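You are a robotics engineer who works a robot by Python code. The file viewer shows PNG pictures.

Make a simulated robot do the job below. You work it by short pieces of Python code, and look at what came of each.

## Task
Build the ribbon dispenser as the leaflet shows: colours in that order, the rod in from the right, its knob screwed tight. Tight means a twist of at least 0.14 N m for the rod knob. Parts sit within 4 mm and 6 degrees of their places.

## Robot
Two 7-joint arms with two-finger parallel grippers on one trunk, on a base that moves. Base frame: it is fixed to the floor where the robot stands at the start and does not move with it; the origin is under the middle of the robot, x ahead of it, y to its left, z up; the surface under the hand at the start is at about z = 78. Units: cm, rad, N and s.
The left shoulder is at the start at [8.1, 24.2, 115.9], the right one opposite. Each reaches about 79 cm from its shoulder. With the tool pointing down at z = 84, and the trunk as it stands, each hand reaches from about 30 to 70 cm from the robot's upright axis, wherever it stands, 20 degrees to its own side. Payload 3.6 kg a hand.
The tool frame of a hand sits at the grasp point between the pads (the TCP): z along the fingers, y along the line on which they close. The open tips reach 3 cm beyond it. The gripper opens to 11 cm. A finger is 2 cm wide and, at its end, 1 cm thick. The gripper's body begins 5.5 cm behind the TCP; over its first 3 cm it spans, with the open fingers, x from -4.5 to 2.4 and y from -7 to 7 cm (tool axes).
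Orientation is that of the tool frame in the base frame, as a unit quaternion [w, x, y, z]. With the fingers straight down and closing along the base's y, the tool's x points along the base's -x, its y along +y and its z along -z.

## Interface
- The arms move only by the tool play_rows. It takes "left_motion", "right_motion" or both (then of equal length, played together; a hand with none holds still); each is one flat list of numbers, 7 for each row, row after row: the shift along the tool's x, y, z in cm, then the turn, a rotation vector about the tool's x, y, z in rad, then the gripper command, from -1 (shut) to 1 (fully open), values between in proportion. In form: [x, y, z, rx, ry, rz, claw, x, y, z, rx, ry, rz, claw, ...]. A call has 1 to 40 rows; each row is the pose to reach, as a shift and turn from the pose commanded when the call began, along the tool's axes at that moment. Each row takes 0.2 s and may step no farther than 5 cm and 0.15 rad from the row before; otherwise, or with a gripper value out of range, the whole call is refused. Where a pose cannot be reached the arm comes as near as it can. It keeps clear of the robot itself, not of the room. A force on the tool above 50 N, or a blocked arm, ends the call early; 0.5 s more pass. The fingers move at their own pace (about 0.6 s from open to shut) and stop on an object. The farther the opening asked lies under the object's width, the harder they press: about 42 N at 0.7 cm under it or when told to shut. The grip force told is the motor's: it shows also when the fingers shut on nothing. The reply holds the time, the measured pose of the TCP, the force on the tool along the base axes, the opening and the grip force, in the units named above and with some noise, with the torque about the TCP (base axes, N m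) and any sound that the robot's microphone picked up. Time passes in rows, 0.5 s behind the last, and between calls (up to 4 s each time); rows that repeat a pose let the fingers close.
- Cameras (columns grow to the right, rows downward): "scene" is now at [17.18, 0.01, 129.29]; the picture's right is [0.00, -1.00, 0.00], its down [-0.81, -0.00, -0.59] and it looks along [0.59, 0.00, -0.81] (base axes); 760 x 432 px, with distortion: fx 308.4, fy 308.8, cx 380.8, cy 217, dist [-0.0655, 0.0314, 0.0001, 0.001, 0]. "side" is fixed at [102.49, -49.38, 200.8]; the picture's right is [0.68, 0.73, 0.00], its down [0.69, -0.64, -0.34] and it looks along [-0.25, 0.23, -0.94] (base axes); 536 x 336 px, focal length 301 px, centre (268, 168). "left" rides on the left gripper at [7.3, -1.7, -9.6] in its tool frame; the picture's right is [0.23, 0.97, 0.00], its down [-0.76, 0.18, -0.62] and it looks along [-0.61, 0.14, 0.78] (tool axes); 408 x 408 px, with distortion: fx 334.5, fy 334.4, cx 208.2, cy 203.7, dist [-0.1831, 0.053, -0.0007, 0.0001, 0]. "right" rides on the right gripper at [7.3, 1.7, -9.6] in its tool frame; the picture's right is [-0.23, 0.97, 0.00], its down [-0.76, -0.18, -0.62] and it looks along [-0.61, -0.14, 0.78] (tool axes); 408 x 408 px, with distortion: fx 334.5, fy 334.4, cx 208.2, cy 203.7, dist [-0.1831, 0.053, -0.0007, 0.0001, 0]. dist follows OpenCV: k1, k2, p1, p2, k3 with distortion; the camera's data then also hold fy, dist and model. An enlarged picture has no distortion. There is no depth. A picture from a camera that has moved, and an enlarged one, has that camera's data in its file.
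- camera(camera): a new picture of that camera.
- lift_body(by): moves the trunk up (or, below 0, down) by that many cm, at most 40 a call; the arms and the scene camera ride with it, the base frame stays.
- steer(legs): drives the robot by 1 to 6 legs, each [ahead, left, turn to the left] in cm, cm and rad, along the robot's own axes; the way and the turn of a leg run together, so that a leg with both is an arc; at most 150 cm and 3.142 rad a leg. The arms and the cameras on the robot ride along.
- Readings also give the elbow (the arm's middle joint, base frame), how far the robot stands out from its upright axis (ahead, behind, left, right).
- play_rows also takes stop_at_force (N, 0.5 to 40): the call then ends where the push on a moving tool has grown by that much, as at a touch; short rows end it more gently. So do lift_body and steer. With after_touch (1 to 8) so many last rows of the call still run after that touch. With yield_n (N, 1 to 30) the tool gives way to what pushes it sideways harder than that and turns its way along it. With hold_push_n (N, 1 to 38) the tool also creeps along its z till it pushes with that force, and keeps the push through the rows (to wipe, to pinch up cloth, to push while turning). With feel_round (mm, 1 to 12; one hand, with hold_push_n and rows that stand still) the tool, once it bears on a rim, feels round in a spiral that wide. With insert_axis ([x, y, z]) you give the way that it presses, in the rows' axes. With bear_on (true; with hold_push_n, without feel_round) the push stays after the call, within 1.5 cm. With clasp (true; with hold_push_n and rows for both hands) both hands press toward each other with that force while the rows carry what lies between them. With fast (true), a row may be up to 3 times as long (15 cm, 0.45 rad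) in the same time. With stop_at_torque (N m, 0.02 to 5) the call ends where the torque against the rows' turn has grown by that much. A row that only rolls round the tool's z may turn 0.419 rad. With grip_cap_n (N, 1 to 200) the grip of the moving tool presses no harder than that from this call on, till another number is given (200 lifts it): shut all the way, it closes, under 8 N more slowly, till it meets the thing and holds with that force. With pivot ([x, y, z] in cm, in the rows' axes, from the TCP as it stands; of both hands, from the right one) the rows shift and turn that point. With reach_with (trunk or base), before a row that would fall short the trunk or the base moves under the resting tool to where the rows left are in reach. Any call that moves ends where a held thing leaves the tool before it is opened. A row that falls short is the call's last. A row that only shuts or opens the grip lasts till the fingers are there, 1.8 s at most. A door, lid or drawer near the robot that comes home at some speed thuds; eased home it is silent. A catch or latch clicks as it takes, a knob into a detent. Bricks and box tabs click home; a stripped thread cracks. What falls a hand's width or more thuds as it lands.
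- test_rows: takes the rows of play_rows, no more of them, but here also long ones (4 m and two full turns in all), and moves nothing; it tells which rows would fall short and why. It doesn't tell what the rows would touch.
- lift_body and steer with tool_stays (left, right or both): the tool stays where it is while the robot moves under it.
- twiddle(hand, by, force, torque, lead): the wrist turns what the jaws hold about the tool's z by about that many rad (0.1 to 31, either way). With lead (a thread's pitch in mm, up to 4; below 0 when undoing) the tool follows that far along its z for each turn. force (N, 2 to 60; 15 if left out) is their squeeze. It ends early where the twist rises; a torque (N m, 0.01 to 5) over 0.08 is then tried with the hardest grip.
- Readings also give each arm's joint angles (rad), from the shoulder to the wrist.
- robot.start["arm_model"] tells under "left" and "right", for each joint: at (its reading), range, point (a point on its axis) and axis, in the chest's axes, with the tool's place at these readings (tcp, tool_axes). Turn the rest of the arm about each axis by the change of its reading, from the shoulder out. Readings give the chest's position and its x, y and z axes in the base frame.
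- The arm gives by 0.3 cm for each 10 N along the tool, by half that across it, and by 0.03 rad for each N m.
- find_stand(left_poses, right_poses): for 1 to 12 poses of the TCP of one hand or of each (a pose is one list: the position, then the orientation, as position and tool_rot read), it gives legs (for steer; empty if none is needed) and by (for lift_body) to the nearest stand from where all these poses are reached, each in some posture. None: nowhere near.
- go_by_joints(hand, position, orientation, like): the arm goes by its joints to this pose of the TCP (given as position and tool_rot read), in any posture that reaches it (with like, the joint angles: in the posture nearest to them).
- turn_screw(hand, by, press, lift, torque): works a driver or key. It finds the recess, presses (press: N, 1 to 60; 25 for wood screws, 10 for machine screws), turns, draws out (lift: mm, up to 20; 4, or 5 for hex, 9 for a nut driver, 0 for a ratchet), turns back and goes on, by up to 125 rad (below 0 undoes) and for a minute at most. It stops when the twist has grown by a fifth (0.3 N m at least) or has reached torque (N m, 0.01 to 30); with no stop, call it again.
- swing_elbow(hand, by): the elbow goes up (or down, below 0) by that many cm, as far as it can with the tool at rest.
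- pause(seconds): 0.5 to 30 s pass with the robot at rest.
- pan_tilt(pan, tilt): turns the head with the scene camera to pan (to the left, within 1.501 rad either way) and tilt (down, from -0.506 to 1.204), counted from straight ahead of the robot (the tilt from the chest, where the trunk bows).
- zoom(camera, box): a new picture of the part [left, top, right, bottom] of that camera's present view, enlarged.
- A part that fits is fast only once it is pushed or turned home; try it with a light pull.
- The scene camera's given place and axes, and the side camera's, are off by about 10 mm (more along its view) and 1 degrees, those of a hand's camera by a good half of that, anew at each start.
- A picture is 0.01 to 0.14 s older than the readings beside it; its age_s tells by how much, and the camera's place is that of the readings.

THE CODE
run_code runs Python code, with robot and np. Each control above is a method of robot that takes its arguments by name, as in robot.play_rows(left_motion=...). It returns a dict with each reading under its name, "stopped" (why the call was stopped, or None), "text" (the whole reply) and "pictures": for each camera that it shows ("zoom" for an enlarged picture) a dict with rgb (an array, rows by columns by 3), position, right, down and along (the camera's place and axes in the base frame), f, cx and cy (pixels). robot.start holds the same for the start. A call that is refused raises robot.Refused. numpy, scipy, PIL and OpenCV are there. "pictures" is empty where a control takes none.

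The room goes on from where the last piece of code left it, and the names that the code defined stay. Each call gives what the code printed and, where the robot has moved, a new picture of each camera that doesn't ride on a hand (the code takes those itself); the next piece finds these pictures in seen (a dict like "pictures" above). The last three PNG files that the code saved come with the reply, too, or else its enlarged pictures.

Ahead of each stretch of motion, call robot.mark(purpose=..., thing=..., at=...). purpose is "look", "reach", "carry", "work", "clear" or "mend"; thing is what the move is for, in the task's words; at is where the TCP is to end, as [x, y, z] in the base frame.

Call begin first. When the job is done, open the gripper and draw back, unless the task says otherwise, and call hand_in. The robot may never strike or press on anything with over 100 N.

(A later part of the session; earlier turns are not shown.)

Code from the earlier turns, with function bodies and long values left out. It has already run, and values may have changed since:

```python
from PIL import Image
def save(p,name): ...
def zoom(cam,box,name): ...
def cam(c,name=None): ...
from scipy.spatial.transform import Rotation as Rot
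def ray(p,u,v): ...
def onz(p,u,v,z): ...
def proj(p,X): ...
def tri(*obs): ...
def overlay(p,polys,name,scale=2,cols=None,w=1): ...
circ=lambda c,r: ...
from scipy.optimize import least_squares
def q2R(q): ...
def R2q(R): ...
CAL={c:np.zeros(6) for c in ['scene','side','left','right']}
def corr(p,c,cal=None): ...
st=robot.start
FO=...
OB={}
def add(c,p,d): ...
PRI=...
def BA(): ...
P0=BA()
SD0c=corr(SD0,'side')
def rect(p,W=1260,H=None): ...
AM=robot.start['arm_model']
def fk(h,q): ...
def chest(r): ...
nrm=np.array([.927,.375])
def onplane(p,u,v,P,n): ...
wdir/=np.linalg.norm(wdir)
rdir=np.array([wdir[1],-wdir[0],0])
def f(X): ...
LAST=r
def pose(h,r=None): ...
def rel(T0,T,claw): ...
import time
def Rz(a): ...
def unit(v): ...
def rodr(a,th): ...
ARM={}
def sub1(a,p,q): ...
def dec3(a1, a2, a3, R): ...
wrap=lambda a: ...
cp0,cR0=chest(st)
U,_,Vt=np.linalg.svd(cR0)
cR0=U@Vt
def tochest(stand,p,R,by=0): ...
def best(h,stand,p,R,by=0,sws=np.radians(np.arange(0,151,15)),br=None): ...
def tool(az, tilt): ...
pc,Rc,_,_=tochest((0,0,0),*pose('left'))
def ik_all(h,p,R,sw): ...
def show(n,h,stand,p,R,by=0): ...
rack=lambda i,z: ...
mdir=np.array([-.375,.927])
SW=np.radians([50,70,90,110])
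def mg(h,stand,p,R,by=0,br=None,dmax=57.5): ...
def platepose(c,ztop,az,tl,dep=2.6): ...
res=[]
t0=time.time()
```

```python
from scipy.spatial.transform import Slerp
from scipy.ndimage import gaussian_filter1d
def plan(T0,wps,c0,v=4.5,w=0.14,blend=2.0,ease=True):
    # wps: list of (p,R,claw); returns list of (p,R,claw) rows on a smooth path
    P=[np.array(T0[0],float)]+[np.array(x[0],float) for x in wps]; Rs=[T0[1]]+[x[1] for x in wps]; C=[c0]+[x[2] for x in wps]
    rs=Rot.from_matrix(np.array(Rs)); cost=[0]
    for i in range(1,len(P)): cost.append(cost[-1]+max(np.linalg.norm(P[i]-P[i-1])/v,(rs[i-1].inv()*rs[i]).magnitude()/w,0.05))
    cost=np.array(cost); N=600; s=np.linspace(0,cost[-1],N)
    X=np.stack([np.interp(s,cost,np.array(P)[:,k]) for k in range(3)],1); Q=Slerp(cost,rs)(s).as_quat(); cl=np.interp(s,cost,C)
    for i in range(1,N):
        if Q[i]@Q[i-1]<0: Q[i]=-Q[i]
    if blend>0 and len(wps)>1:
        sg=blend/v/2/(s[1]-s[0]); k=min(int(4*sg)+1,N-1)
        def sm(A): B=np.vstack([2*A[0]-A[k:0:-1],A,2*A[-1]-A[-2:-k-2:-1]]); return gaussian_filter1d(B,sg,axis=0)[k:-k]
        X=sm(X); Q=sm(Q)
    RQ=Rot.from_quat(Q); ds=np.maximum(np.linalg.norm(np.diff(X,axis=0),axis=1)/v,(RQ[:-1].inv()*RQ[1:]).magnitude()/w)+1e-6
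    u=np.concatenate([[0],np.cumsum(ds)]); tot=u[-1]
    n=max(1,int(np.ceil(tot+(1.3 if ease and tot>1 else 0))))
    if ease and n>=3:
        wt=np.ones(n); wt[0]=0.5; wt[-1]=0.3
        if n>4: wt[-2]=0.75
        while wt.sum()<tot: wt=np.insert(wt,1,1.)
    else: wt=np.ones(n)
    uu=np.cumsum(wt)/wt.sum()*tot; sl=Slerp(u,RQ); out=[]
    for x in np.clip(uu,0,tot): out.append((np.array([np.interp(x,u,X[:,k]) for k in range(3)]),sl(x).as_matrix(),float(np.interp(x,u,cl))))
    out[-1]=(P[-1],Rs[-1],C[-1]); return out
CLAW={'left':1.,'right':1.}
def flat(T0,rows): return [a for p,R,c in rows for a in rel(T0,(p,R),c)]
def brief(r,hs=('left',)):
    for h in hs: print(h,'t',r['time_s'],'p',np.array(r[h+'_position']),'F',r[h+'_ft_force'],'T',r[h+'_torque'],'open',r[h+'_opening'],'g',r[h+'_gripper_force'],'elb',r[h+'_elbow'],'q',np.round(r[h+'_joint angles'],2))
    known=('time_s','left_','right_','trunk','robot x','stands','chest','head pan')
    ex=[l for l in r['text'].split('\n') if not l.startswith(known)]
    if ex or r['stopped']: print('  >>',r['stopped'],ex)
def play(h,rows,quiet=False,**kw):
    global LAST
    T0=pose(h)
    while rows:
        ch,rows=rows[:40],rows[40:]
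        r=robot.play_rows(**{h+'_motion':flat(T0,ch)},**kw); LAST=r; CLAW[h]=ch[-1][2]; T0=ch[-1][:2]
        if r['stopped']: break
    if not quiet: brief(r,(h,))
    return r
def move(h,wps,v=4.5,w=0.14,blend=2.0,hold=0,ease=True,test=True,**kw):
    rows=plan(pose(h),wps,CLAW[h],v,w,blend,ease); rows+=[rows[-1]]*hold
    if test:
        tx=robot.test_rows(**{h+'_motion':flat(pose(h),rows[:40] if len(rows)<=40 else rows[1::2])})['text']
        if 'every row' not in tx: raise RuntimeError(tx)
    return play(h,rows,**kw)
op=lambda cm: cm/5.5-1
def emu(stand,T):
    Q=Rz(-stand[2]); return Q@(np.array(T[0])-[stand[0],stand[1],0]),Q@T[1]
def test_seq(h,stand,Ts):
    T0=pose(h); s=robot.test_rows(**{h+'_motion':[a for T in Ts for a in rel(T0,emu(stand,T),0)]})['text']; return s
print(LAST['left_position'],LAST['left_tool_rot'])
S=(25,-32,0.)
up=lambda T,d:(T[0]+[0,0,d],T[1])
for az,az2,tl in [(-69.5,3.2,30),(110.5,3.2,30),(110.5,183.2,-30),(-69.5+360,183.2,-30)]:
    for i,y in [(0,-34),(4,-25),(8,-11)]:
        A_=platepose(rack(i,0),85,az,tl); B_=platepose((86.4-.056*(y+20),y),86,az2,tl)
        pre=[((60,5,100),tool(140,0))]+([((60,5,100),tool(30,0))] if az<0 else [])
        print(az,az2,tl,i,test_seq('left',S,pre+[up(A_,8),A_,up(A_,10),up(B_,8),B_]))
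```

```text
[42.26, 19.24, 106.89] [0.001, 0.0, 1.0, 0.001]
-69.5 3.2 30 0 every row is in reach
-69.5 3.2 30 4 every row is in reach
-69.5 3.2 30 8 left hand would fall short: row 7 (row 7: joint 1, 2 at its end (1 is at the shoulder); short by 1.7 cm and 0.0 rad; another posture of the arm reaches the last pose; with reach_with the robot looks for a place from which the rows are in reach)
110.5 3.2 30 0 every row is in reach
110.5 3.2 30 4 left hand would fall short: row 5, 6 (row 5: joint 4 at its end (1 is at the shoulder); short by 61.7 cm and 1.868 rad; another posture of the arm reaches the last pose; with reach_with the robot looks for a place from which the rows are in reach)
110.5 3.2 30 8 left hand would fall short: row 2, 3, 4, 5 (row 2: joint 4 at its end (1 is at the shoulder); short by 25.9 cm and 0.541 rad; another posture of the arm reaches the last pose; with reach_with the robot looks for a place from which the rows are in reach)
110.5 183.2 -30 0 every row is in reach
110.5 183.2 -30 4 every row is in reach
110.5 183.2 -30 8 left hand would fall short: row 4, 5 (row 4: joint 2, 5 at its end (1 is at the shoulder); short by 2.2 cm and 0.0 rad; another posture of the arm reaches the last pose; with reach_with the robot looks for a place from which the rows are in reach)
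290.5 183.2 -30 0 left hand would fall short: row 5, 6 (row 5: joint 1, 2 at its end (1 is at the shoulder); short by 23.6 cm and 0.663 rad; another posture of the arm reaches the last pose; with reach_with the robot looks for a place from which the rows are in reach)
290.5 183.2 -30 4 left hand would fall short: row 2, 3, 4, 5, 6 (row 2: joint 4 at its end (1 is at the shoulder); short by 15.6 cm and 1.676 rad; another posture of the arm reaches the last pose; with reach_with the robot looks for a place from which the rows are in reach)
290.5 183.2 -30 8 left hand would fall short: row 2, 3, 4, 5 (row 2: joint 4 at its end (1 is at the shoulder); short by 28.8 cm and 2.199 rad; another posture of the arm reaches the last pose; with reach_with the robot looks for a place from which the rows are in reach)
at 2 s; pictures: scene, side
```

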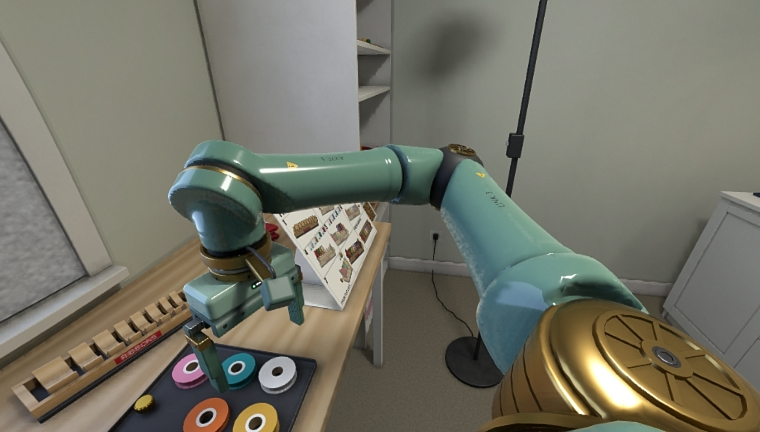

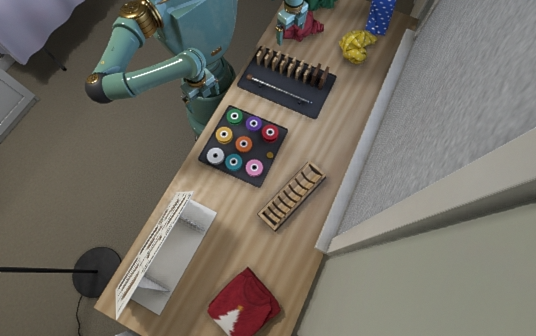

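```python
print('lamp',onz(SD0c,97,272,2))
for S in [(25,-39,np.radians(8)),(24,-38,np.radians(10))]:
  print(S, robot.find_stand(left_poses=[[86,-34,88]+R2q(tool(3.2,30))])['legs'])
  Q=Rz(S[2]); 
  for i,y in [(0,-34),(1,-6),(2,-31),(5,-22),(7,-15),(8,-11)]:
    A_=platepose(rack(i,0),85,-69.5,30); B_=platepose((86.4-.056*(y+20),y),86,3.2,30)
    pre=[((64,-5,104),tool(140,0)),((64,0,102),tool(40,10))]
    mid=(np.array([62,8,99.]),tool(-35,30))
    print(i,test_seq('left',S,pre+[mid,up(A_,8),A_,up(A_,10),mid,up(B_,8),B_]))
```

```text
lamp [  28.98 -124.81    2.  ]
(25, -39, np.float64(0.13962634015954636)) [[30.0, -37.5, 0.0]]
0 left hand would fall short: row 8, 9 (row 8: joint 2, 7 at its end (1 is at the shoulder); short by 35.0 cm and 0.506 rad; another posture of the arm reaches the last pose; with reach_with the robot looks for a place from which the rows are in reach)
1 left hand would fall short: row 8, 9 (row 8: joint 7 at its end (1 is at the shoulder); short by 26.3 cm and 0.681 rad; another posture of the arm reaches the last pose; with reach_with the robot looks for a place from which the rows are in reach)
2 left hand would fall short: row 8, 9 (row 8: joint 7 at its end (1 is at the shoulder); short by 45.5 cm and 0.681 rad; another posture of the arm reaches the last pose; with reach_with the robot looks for a place from which the rows are in reach)
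5 left hand would fall short: row 8, 9 (row 8: joint 7 at its end (1 is at the shoulder); short by 37.8 cm and 0.681 rad; another posture of the arm reaches the last pose; with reach_with the robot looks for a place from which the rows are in reach)
7 left hand would fall short: row 8, 9 (row 8: joint 2, 7 at its end (1 is at the shoulder); short by 19.3 cm and 0.419 rad; another posture of the arm reaches the last pose; with reach_with the robot looks for a place from which the rows are in reach)
8 left hand would fall short: row 8, 9 (row 8: joint 2, 7 at its end (1 is at the shoulder); short by 16.2 cm and 0.384 rad; another posture of the arm reaches the last pose; with reach_with the robot looks for a place from which the rows are in reach)
(24, -38, np.float64(0.17453292519943295)) [[30.0, -37.5, 0.0]]
0 left hand would fall short: row 3, 7, 8, 9 (row 3: joint 7 at its end (1 is at the shoulder); short by 0.1 cm and 0.087 rad; another posture of the arm reaches the last pose; with reach_with the robot looks for a place from which the rows are in reach)
1 left hand would fall short: row 3, 7, 8, 9 (row 3: joint 7 at its end (1 is at the shoulder); short by 0.1 cm and 0.087 rad; another posture of the arm reaches the last pose; with reach_with the robot looks for a place from which the rows are in reach)
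2 left hand would fall short: row 3, 7, 8, 9 (row 3: joint 7 at its end (1 is at the shoulder); short by 0.1 cm and 0.087 rad; another posture of the arm reaches the last pose; with reach_with the robot looks for a place from which the rows are in reach)
5 left hand would fall short: row 3, 7, 8, 9 (row 3: joint 7 at its end (1 is at the shoulder); short by 0.1 cm and 0.087 rad; another posture of the arm reaches the last pose; with reach_with the robot looks for a place from which the rows are in reach)
7 left hand would fall short: row 3, 7, 8, 9 (row 3: joint 7 at its end (1 is at the shoulder); short by 0.1 cm and 0.087 rad; another posture of the arm reaches the last pose; with reach_with the robot looks for a place from which the rows are in reach)
8 left hand would fall short: row 3, 7, 8, 9 (row 3: joint 7 at its end (1 is at the shoulder); short by 0.1 cm and 0.087 rad; another posture of the arm reaches the last pose; with reach_with the robot looks for a place from which the rows are in reach)
at 2 s; pictures: scene, side
```

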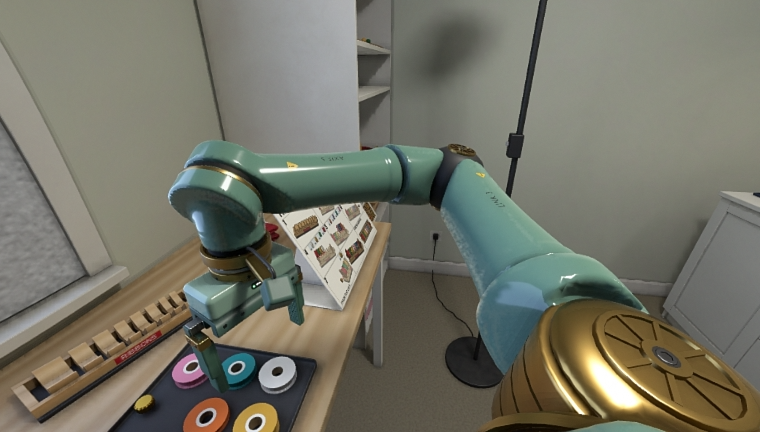

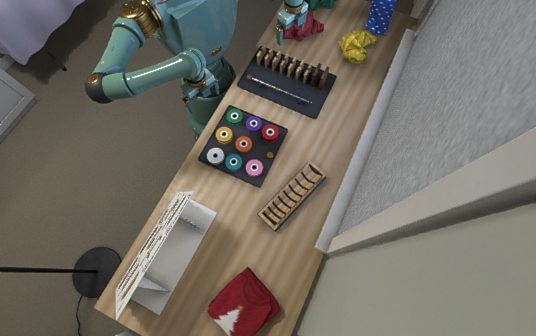

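```python
for S,tl in [((25,-39,np.radians(8)),-25),((26,-37,np.radians(5)),-20),((26,-37,np.radians(5)),-25)]:
  print(S,tl)
  for i,y in [(0,-34),(1,-6),(2,-31),(5,-22),(6,-18),(7,-15),(8,-11)]:
    A_=platepose(rack(i,0),85,110.5,tl); B_=platepose((86.4-.056*(y+20),y),86,183.2,tl)
    mid=(np.array([62,8,97.]),tool(145,tl))
    print(i,test_seq('left',S,[mid,up(A_,8),A_,up(A_,6),mid,up(B_,6),B_]))
    if i in (0,8): show('pick','left',S,*A_); show('place','left',S,*B_)
```

```text
(25, -39, np.float64(0.13962634015954636)) -25
0 every row is in reach
pick           | m0.69 d58 sw120 q[ 0.7  1.1 -0.2  0.7  2.1 -2.1 -1.3] | m0.69 d58 sw75 q[ 1.2  1.3 -1.4  0.7 -1.5  1.7  0.6]
place          | m0.41 d54 sw105 q[ 1.4  0.  -1.5  1.1  1.3 -1.5  1.5] | m0.38 d54 sw75 q[ 1.7 -0.  -1.9  1.1 -2.3  1.2 -2.2]
1 every row is in reach
2 every row is in reach
5 every row is in reach
6 every row is in reach
7 every row is in reach
8 every row is in reach
pick           | m0.27 d42 sw60 q[ 1.5  2.3 -2.   1.8  2.4 -1.4 -1.7] | m0.47 d42 sw0 q[ 0.2  2.1 -1.6  1.8 -0.1  0.9 -0.1]
place          | m0.99 d49 sw105 q[ 1.3  0.6 -1.3  1.5  1.3 -1.5  1.2] | m0.56 d49 sw75 q[ 1.7  0.6 -1.9  1.5 -2.2  1.1 -2.4]
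(26, -37, np.float64(0.08726646259971647)) -20
0 every row is in reach
pick           | m0.72 d54 sw120 q[ 0.2  1.1  0.3  1.1  2.1 -2.1 -1.1] | m1.06 d54 sw75 q[ 0.5  1.5 -0.7  1.1 -1.6  1.6  0.8]
place          | m0.43 d54 sw90 q[ 1.6  0.  -1.7  1.1  1.5 -1.5  1.6] | m0.42 d54 sw90 q[ 1.6  0.  -1.7  1.1 -2.4  1.5 -2.4]
1 every row is in reach
2 every row is in reach
5 every row is in reach
6 every row is in reach
7 every row is in reach
8 every row is in reach
pick           | m0.27 d39 sw120 q[-0.7  0.4  1.3  1.9  2.4 -2.6 -1. ] | m0.41 d39 sw0 q[ 0.3  2.2 -1.8  1.9 -0.1  0.7 -0.1]
place          | m1.01 d48 sw105 q[ 1.3  0.6 -1.3  1.5  1.4 -1.6  1.3] | m0.54 d48 sw75 q[ 1.7  0.6 -1.9  1.5 -2.2  1.2 -2.5]
(26, -37, np.float64(0.08726646259971647)) -25
0 every row is in reach
pick           | m0.69 d56 sw120 q[ 0.3  1.1  0.2  1.   2.2 -2.2 -1.1] | m0.94 d56 sw75 q[ 0.7  1.5 -0.8  1.  -1.5  1.6  0.7]
place          | m0.46 d53 sw105 q[ 1.4  0.1 -1.5  1.2  1.3 -1.6  1.7] | m0.43 d53 sw75 q[ 1.7  0.  -1.9  1.2 -2.3  1.3 -2.1]
1 every row is in reach
2 every row is in reach
5 every row is in reach
6 every row is in reach
7 every row is in reach
8 every row is in reach
pick           | m0.22 d41 sw45 q[ 1.3  2.3 -2.   1.8  2.5 -1.1 -2. ] | m0.45 d41 sw0 q[ 0.4  2.1 -1.8  1.8 -0.1  0.8 -0.2]
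place          | m0.93 d46 sw90 q[ 1.5  0.7 -1.6  1.6  1.4 -1.3  1.4] | m0.53 d46 sw75 q[ 1.7  0.7 -1.9  1.6 -2.3  1.1 -2.3]
at 2 s; pictures: scene, side
```

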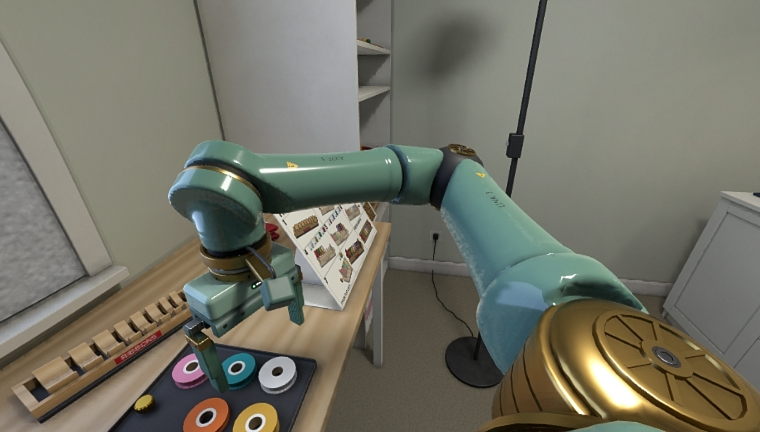

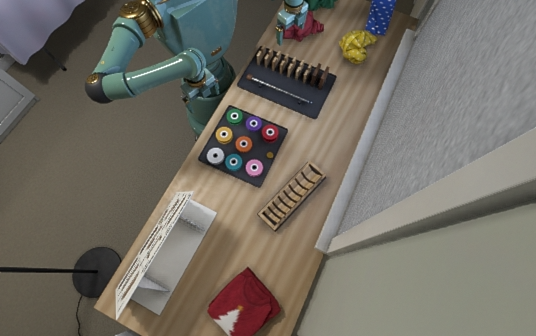

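```python
pR,RR=pose('right')
robot.mark(purpose='clear',thing='leaflet (right hand above it for the drive)',at=list(pR+[0,0,15]))
move('right',[(pR+[0,0,15],RR,1)])
robot.mark(purpose='reach',thing='dispenser base and end plates',at=[66.4,-14.1,106.9])
r=robot.pan_tilt(pan=0.3,tilt=0.88); LAST=r
x,y,hd=r['robot x, y, heading']
# the leg is an arc: aim its chord at the stand
turn=np.radians(5)-hd; d=Rz(-hd-turn/2)@[26-x,-37-y,0]
r=robot.steer(legs=[[float(d[0]),float(d[1]),float(turn)]]); LAST=r; print(r['text'])
```

```text
right t 3.1 p [ 40.86 -24.33 118.83] F [0.7, -0.9, 0.9] T [0.02, 0.01, 0.03] open 11.0 g 0.2 elb [25.84, -47.23, 127.69] q [ 2.32  0.91 -1.56  1.92 -1.97  2.4  -2.96]
  >> None ["right joints allow a turn about the tool's z of: [6.109, 0.0]"]
time_s: 8.9
left_position: [66.52, -14.28, 106.83]
left_tool_rot: [-0.001, -0.043, 0.999, 0.0]
left_ft_force: [0.1, -0.8, 0.0]
left_torque: [0.01, -0.01, 0.0]
left_opening: 11.02
left_gripper_force: 0.0
left_joint angles: [2.011, 0.84, -1.553, 2.065, 2.531, -2.063, 1.937]
left_elbow: [52.21, 10.75, 122.19]
right_position: [68.63, -57.69, 118.74]
right_tool_rot: [-0.001, -0.042, 0.999, 0.0]
right_ft_force: [0.4, -0.7, -0.4]
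right_torque: [-0.01, 0.02, 0.0]
right_opening: 11.0
right_gripper_force: 0.0
right_joint angles: [2.321, 0.909, -1.559, 1.918, -1.969, 2.4, -2.96]
right_elbow: [55.92, -81.7, 127.66]
trunk travel left (down, up): [-27.6, 48.7]
robot x, y, heading: [25.85, -36.88, 0.09]
stands out: [47.8, 29.1, 51.6, 53.5]
chest position: [32.31, -36.61, 116.33]
chest axes: [[0.9818, 0.0842, -0.1701], [-0.0854, 0.9963, 0.0004], [0.1695, 0.0142, 0.9854]]
head pan, tilt: [0.3, 0.881]
at 9 s; pictures: scene, side
```

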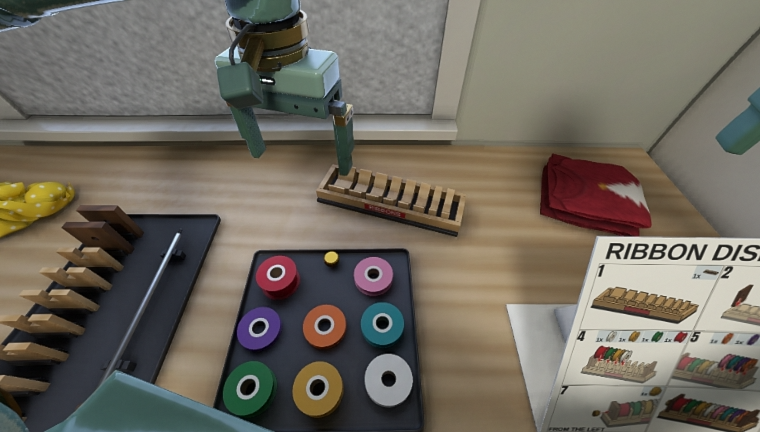

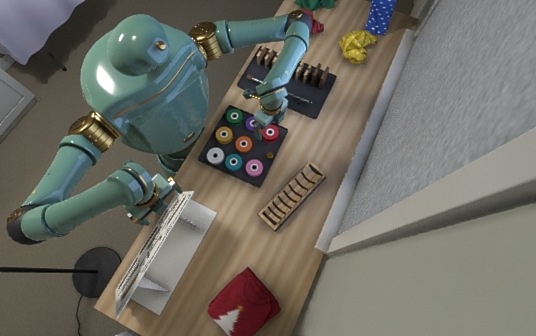

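```python
S2=cam('scene')
a=zoom('scene',[560,255,760,370],'z1.png')
zB2=zoom('scene',[310,155,475,245],'z2.png')
lA=cam('left','z3.png'); TlA=pose('left')
```

```text
z1.png (434, 760, 3)
z2.png (434, 760, 3)
at 9 s; pictures: z1.png, z2.png, z3.png
```

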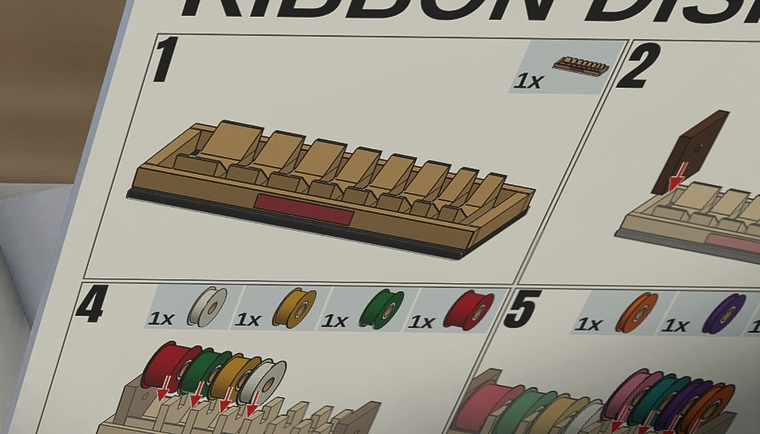

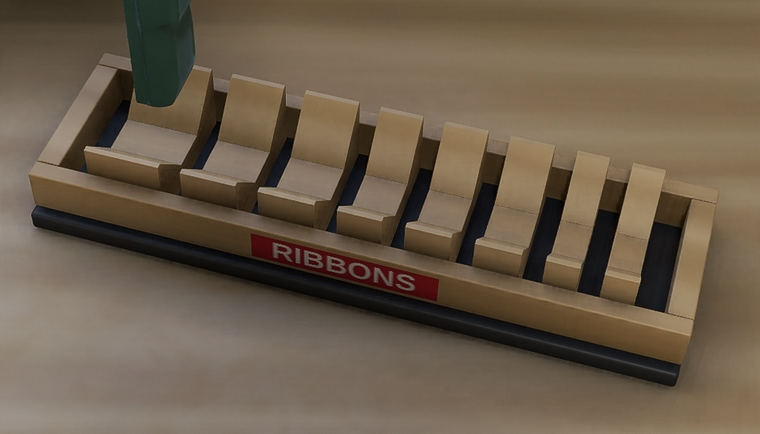

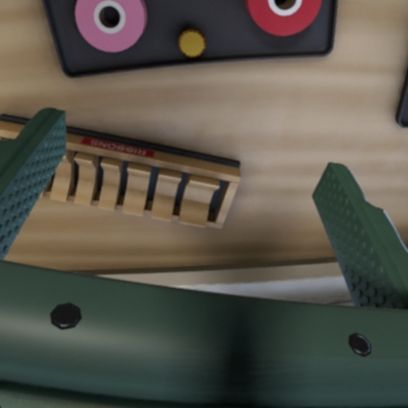

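```python
def big(p,name,s=2):
    Image.fromarray(p['rgb'].astype(np.uint8)).resize((p['rgb'].shape[1]*s,p['rgb'].shape[0]*s),Image.BICUBIC).save(name)
def zoomq(c,box): return robot.zoom(camera=c,box=[float(b) for b in box])['pictures']['zoom']
lA1=zoomq('left',[145,140,245,240]); big(lA1,'z1.png')
lA2=zoomq('left',[40,125,150,235]); big(lA2,'z2.png')
lA3=zoomq('left',[60,0,340,280]); big(lA3,'z3.png')
print(lA1['f'],lA1['cx'],lA1['cy'],lA1['right'].tolist(),lA1['position'].tolist())
```

```text
1347.8 258.0 260.1 [-0.3095, 0.9509, 0.0022] [59.42, -16.59, 116.5]
at 9 s; pictures: z1.png, z2.png, z3.png
```

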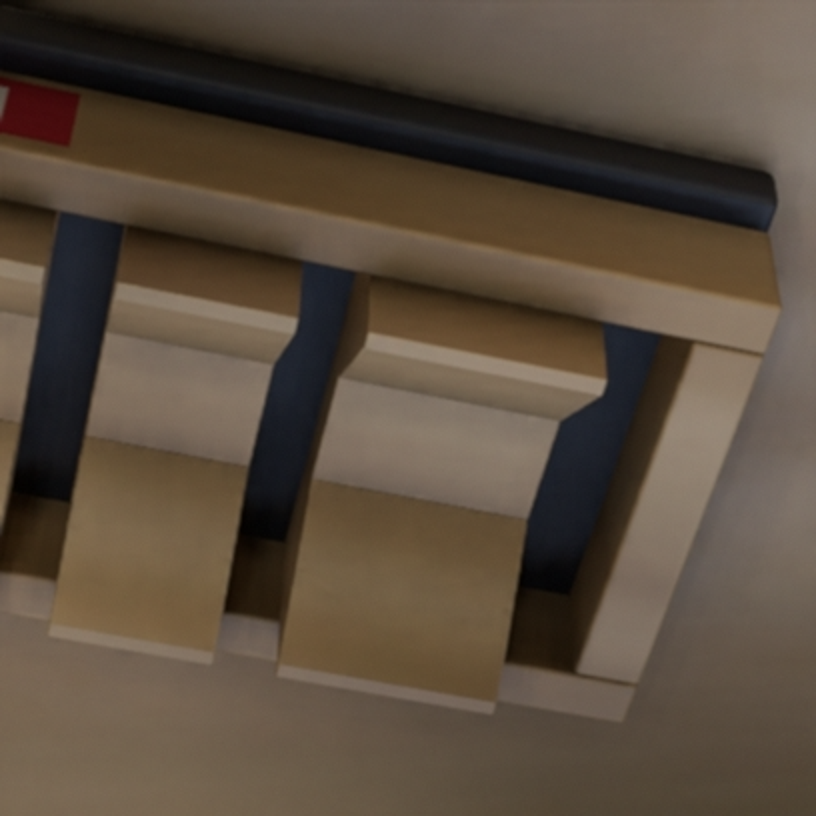

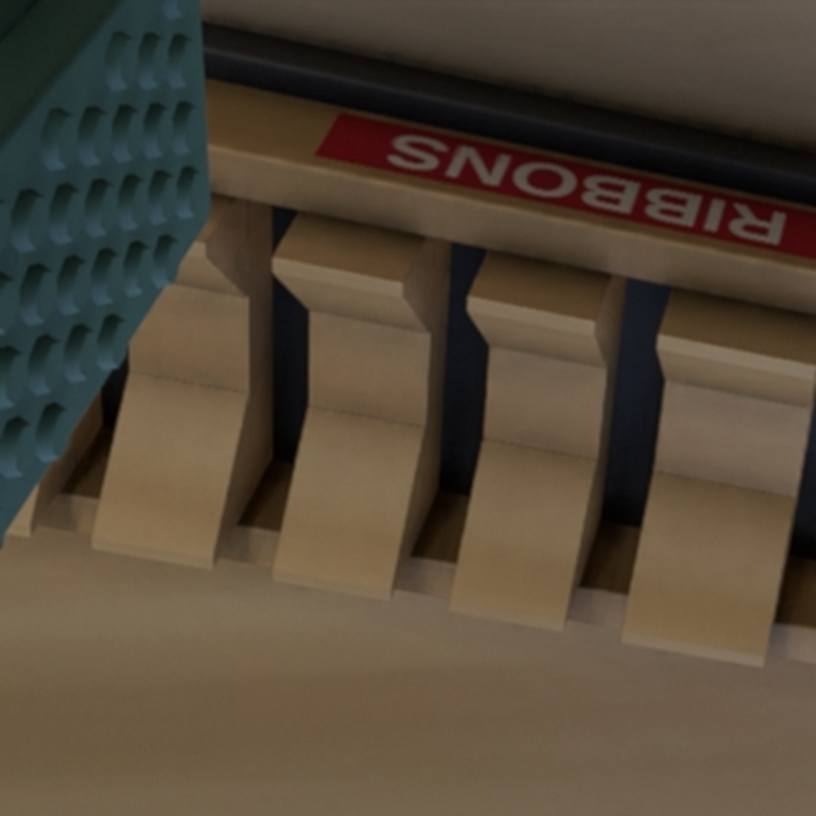

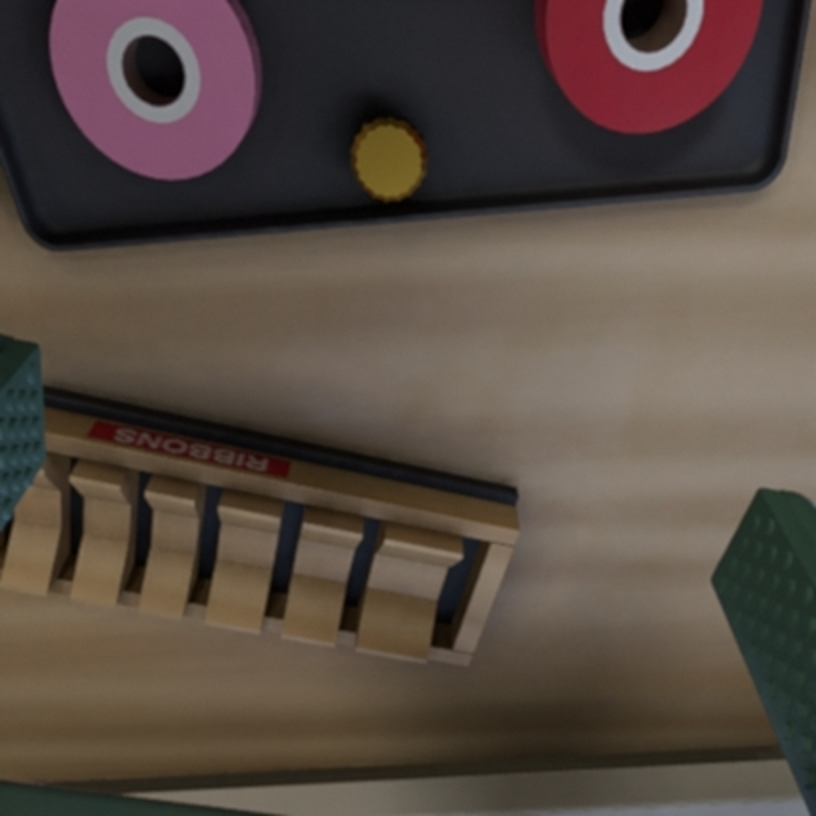

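```python
sB1=zoomq('scene',[310,155,437,227]); big(sB1,'z1.png')
sB2=zoomq('scene',[365,168,492,240]); big(sB2,'z2.png')
sB3=zoomq('scene',[200,240,440,425]); big(sB3,'z3.png')
```

```text
at 9 s; pictures: z1.png, z2.png, z3.png
```

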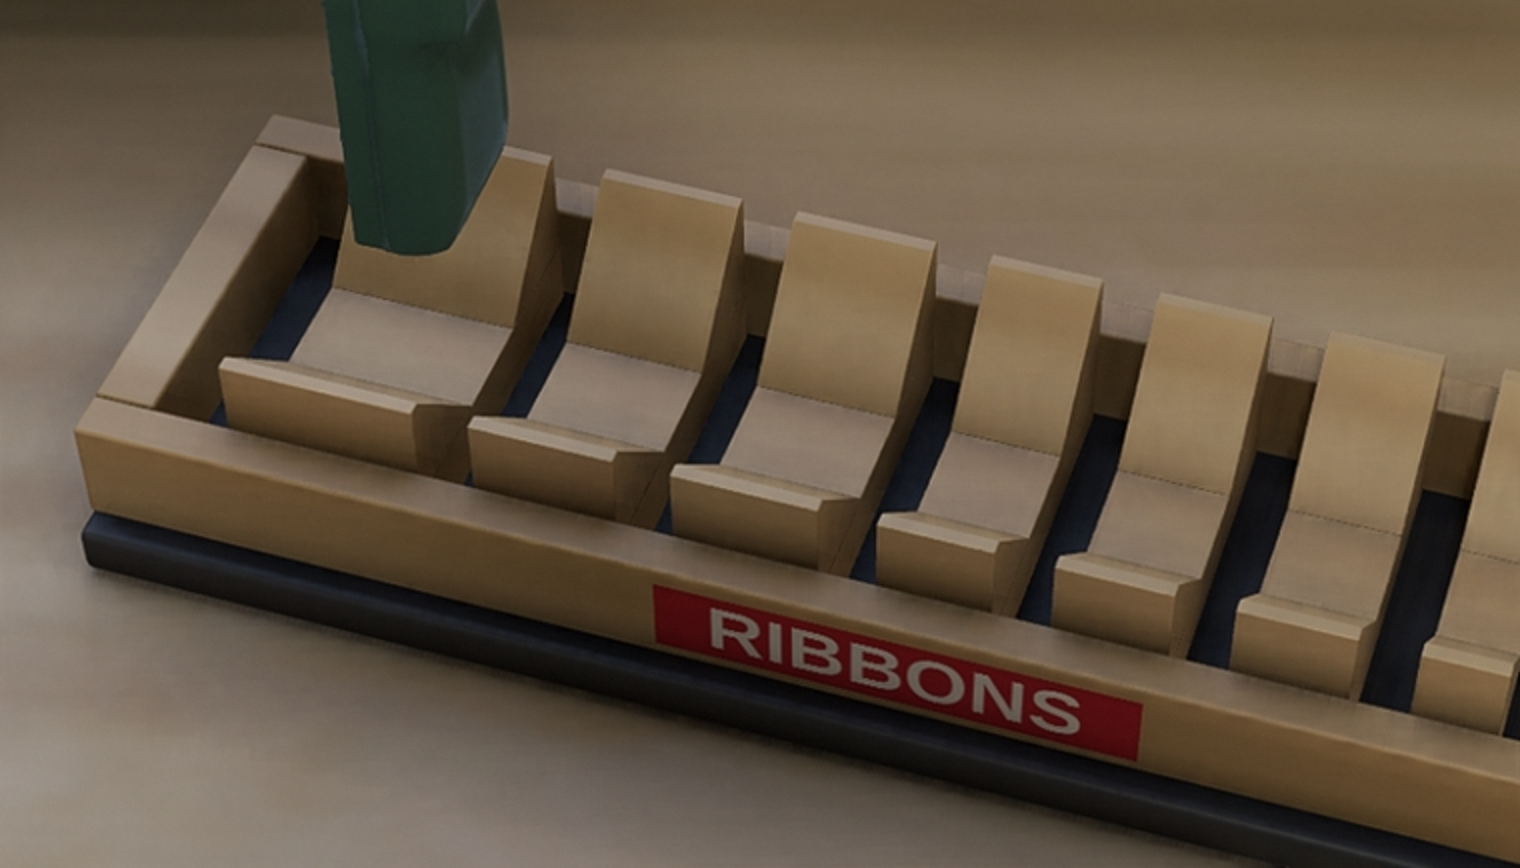

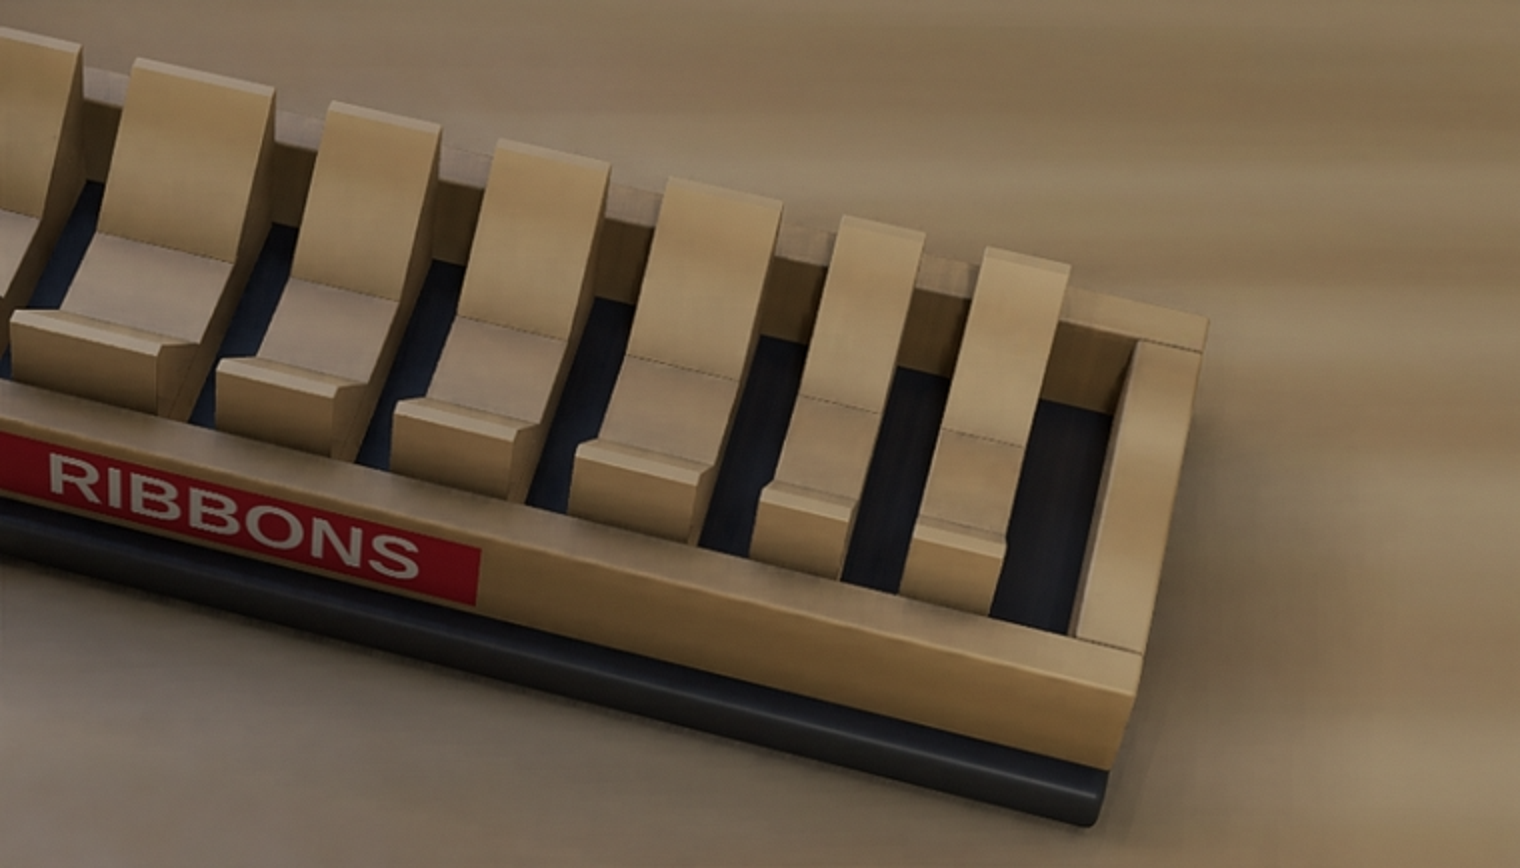

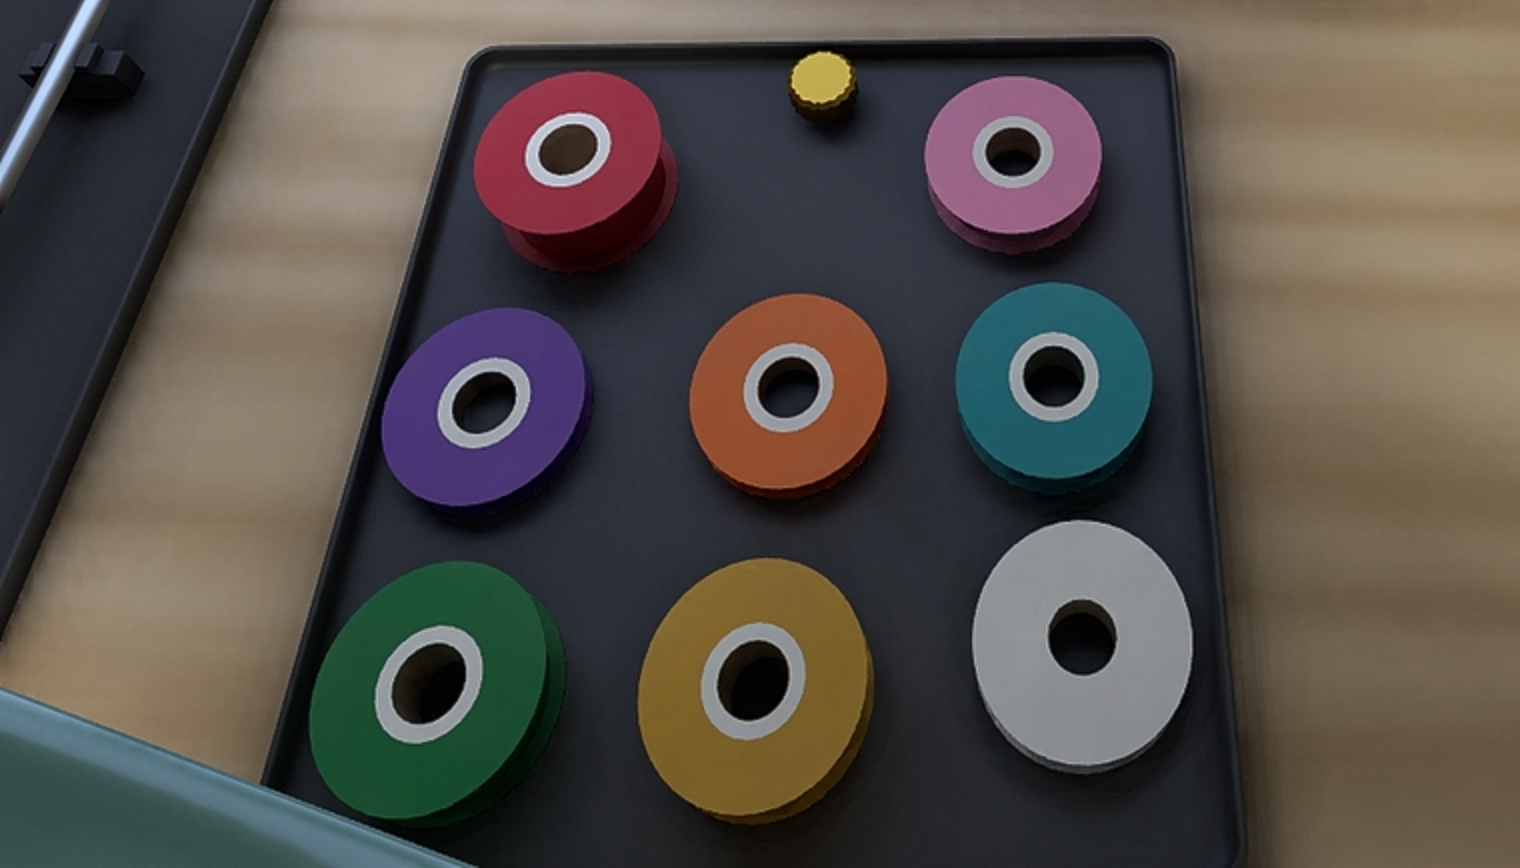

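```python
for c in OB.values():
    for _,p,_ in c: p['stand']=0
for f_ in FO: f_[1]['stand']=0
for p in (lA1,lA2,lA3,sB1,sB2,sB3): p['stand']=1
def add2(c,p,d): add(c,p,{k:(v[0]/2,v[1]/2) for k,v in d.items()})
def pairs(pre,d):
    o={}
    for i,(l,r_) in d.items():
        if l: o['%s%dl'%(pre,i)]=l
        if r_: o['%s%dr'%(pre,i)]=r_
    return o
add2('scene',sB1,dict(Bfl=(77,430),Bbl=(272,114),Ifl=(155,408),Ibl=(305,157),Sfl=(98,396),Sbl=(254,145),Fbl=(319,236),
 **pairs('hf',{1:((219,368),(412,416)),2:((468,427),(614,463)),3:((671,476),(819,513)),4:((877,526),(997,555)),5:((1055,568),(1177,597)),6:((1238,612),(1362,641))}),
 **pairs('hb',{1:(None,(551,156)),2:((605,169),(742,199)),3:((797,211),(937,242)),4:((992,255),(1103,279)),5:((1161,292),(1273,317)),6:((1329,331),(1445,355))}),
 **pairs('vb',{1:((334,288),(512,329)),2:((567,341),(700,372)),3:((758,386),(893,419)),4:((951,432),(1060,457)),5:((1119,470),(1227,496)),6:((1290,510),(1402,535))})))
add2('scene',sB2,dict(Bfr=(1135,696),Bbr=(1209,319),Ifr=(1076,637),Ibr=(1138,339),Sfr=(1143,653),Sbr=(1203,351),
 **pairs('hf',{5:((394,413),(515,442)),6:((576,457),(699,485)),7:((759,501),(851,522)),8:((914,537),(1004,558))}),
 **pairs('hb',{5:((499,138),(611,163)),6:((668,176),(783,202)),7:((842,214),(925,232)),8:((987,246),(1071,265))}),
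 **pairs('vb',{5:((458,315),(566,341)),6:((627,355),(740,380)),7:((801,394),(880,413)),8:((943,428),(1022,446))})))
add2('left',lA1,dict(Bfl=(781,307),Bbl=(623,722),Ifl=(695,341),Ibl=(577,671),Sfl=(765,352),Sbl=(637,684),Fbl=(570,594),
 **pairs('hf',{1:((607,380),(369,332)),2:((298,317),(117,281))}),**pairs('hb',{1:((494,714),(278,676)),2:((212,664),(50,635))}),
 **pairs('vb',{1:((527,519),(313,480)),2:((248,466),(86,435))}),**pairs('vf',{1:((560,421),(340,377)),2:((275,364),(107,332))})))
add2('left',lA2,dict(**pairs('hf',{3:(None,(657,334)),4:((594,322),(468,296)),5:((402,283),(274,257))}),
 **pairs('hb',{3:((764,667),(621,642)),4:((562,630),(449,610)),5:((390,599),(273,580)),6:((212,569),(93,548))}),
 **pairs('vb',{3:((794,497),(655,471)),4:((596,459),(483,438)),5:((422,426),(308,405)),6:((248,393),(131,371))})))
add2('left',lA3,dict(pink=(154,69),knob=(389,160),red=(654,15)))
add2('scene',sB3,dict(red=(568,149),pink=(1013,151),teal=(1054,376),orange=(788,387),purple=(484,402),green=(429,683),yellow=(753,680),white=(1082,637),knob=(823,78)))
# box model: x,y,zrim,yaw,L,W,wallL,wallW,floor,horn,bo,bflat,zflat, 16 edges
BX=np.array([86.4,-20,80.6,.056,15.75,4.6,.9,.9,-2,1.3,3.3,1.3,-1]+list(np.array([13.6,9.85,8.8,6.05,5,2.2,1.1,-1.1,-2.1,-4.3,-5.4,-7.6,-8.7,-10.2,-11.3,-12.9])))
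def boxpt(k,B):
    s=1 if k[-1]=='l' else -1
    if k[0] in 'BISF' and k[1] in 'fb':
        d=-1 if k[1]=='f' else 1
        q={'B':(d*B[5],s*B[4],0),'I':(d*(B[5]-B[7]),s*(B[4]-B[6]),0),'S':(d*(B[5]-B[7]),s*B[4],0),'F':(d*(B[5]-B[7]),s*(B[4]-B[6]),B[8])}[k[0]]
    else:
        d=-1 if k[1]=='f' else 1; a=B[13+2*(int(k[2])-1)+(0 if s==1 else 1)]
        q=(d*B[10],a,B[9]) if k[0]=='h' else (d*B[11],a,B[12])
    return B[:3]+Rz(B[3])@q
isbox=lambda k:(k[0] in 'BISF' and k[1] in 'fb' and len(k)==3) or (k[:2] in('hf','hb','vf','vb') and len(k)==4)
STO={0:np.zeros(3)}; CUR=1; PP={}
def corr(p,c,cal=None,sto=None,pp=None):
    e=(cal or CAL)[c]
    if '_R' not in p:
        U,_,Vt=np.linalg.svd(np.stack([p['right'],p['down'],p['along']],1).astype(float)); p['_R']=U@Vt
    R=p['_R']; q=dict(p); pos=np.array(p['position'])+R@e[:3]; R2=R@Rot.from_rotvec(e[3:]).as_matrix()
    o=(sto or STO).get(p.get('stand',CUR))
    if o is not None and c!='side':
        Q=Rz(o[2]); pos=Q@(pos-[60,-10,0])+[60+o[0],-10+o[1],0]; R2=Q@R2
    q['position']=pos; q['right'],q['down'],q['along']=R2[:,0],R2[:,1],R2[:,2]; return q
PRI['side']=[1.2,1.2,1.5,.0175,.0175,.0175]
def BA():
    global BX
    cams=list(CAL); keys=[k for k in OB if len(OB[k])>1 and not isbox(k)]; bk=[k for k in OB if isbox(k)]; ss=list(STO)
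    X0=[tri(*[(corr(p,c),*uv) for c,p,uv in OB[k]])[0] for k in keys]
    x0=np.concatenate([np.concatenate([CAL[c] for c in cams]),[.95,5.5,3.0],BX,np.ravel([STO[s] for s in ss]),np.ravel(X0)]); nb=27+len(BX); ns=nb+3*len(ss)
    G={}
    for k in keys+bk:
        for c,p,uv in OB[k]: G.setdefault(id(p),(c,p,[],[]));G[id(p)][2].append(k);G[id(p)][3].append(uv)
    def res(x,det=False):
        cal={c:x[6*i:6*i+6] for i,c in enumerate(cams)}; w,h,l=x[24:27]; B=x[27:nb]; sto=dict(zip(ss,x[nb:ns].reshape(-1,3))); X=dict(zip(keys,x[ns:].reshape(-1,3))); r=[]
        for k in bk: X[k]=boxpt(k,B)
        for c in cams: r+=list(cal[c]/PRI[c])
        for s in ss: r+=list(sto[s]/[.5,.5,.005])
        r+=[(w-.97)/.05,(h-5.5)/.05,(l-3)/.1]
        for c,p,T,sx,sy,u,v in FO: r+=list((proj(corr(p,c,cal,{-1:0}),T[0]+T[1]@[sx*w,sy*h,l])[0]-(u,v))/2)
        for c,p,ks,uv in G.values():
            e=proj(corr(p,c,cal,sto),[X[k] for k in ks])-uv; r+=list(e.ravel()/p.get('sig',0.8))
            if det: print(c,p['stand'],len(ks),'rms %.2f'%np.sqrt((e**2).mean()),'mean',e.mean(0))
        return np.array(r)
    s=least_squares(res,x0,loss='soft_l1',f_scale=2,x_scale='jac'); x=s.x; res(x,True)
    for i,c in enumerate(cams): CAL[c]=x[6*i:6*i+6]; print(c,x[6*i:6*i+3],np.degrees(x[6*i+3:6*i+6]))
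    BX=x[27:nb]
    for k,v in zip(ss,x[nb:ns].reshape(-1,3)): STO[k]=v; print('stand',k,v[:2],np.degrees(v[2]))
    print('finger',x[24:27]); print('box',BX[:3],np.degrees(BX[3]),BX[4:13]); print('edges',BX[13:]); print('widths',-np.diff(np.r_[BX[4]-BX[6],BX[13:],-BX[4]+BX[6]]))
    return dict(zip(keys,x[ns:].reshape(-1,3)))
P0=BA()
for k,v in P0.items(): print(k,v)
```

```text
scene 0 9 rms 0.35 mean [0.26 0.16]
side 0 9 rms 0.23 mean [0.09 0.05]
left 1 3 rms 0.37 mean [0.01 0.23]
scene 1 9 rms 0.38 mean [-0.16 -0.07]
right 0 7 rms 0.35 mean [0.07 0.01]
scene 0 13 rms 0.55 mean [ 0.18 -0.05]
left 0 12 rms 0.51 mean [ 0.19 -0.01]
side 0 7 rms 0.58 mean [-0.2   0.03]
left 0 1 rms 0.20 mean [0.21 0.17]
scene 0 4 rms 0.90 mean [-0.45 -0.23]
side 0 4 rms 2.17 mean [ 0.41 -0.19]
scene 1 42 rms 0.55 mean [-0.1   0.02]
left 1 23 rms 0.44 mean [-0.22 -0.03]
scene 1 30 rms 0.49 mean [ 0.06 -0.01]
left 1 21 rms 0.40 mean [0.14 0.03]
scene [ 0.8   1.   -0.25] [-0.39  1.04  0.64]
side [-0.29 -0.81  1.89] [-0.65  0.36 -0.23]
left [0.12 0.05 0.62] [-0.28  0.36  0.76]
right [-0.06 -0.35  1.47] [0.12 1.27 0.22]
stand 0 [ 0.35 -0.22] 0.04833150288444512
finger [0.95 5.52 2.94]
box [ 86.37 -20.07  81.26] 3.3408474187056383 [15.65  4.53  1.13  0.93 -2.09  1.47  3.56  1.07 -0.73]
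edges [ 13.03   9.34   8.26   5.55   4.45   1.75   0.66  -1.45  -2.53  -4.63  -5.72  -7.83  -8.9  -10.41 -11.52 -13.  ]
widths [1.49 3.69 1.09 2.71 1.1  2.7  1.09 2.11 1.08 2.1  1.09 2.11 1.07 1.51 1.11 1.48 1.52]
red [60.31 -8.14 82.16]
pink [ 67.07 -23.63  80.59]
teal [ 59.36 -28.32  80.48]
orange [ 55.79 -19.57  79.94]
purple [51.46 -9.82 79.95]
green [ 43.44 -13.96  81.19]
yellow [ 47.07 -23.14  81.2 ]
white [ 51.93 -32.08  80.55]
knob [ 67.45 -15.05  80.37]
E2fl [56.68 31.48 87.28]
E2fr [59.12 24.8  87.42]
E2nr [57.74 24.31 87.56]
E2nl [55.54 31.04 87.26]
E1fl [52.98 30.01 87.34]
E1fr [55.57 23.46 87.28]
E1nr [54.4  23.02 87.2 ]
E1nl [51.84 29.59 87.25]
D1fl [49.18 28.6  85.27]
D1fr [51.77 21.99 85.22]
D1nr [50.86 21.64 85.21]
D1nl [48.3  28.19 85.34]
tip [61.9  15.79 81.02]
at 9 s; pictures: none, as the robot has not moved
```

```python
TILT=-20
E2c=np.mean([P0[k] for k in ('E2fl','E2fr','E2nl','E2nr')],0); print(E2c)
G=platepose(E2c,87.33,110.5,TILT,2.6)
pre=up(G,7)
robot.mark(purpose='reach',thing='end plate',at=list(G[0]))
move('left',[(np.array([60,12,101.]),tool(135,-14),op(5)),(pre[0],pre[1],op(2.8))],blend=8)
lB=cam('left'); big(lB,'z1.png'); lB['stand']=1; TlB=pose('left')
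```

```text
[57.27 27.91 87.38]
left t 11.9 p [56.84 29.13 94.62] F [-0.7, 0.4, 0.2] T [0.0, -0.02, 0.04] open 2.81 g 0.0 elb [30.89, 18.66, 116.27] q [ 1.52  1.62 -1.49  1.21  2.55 -1.81 -1.18]
  >> None ["left joints allow a turn about the tool's z of: [1.745, -4.189]"]
at 12 s; pictures: scene, side, z1.png
```

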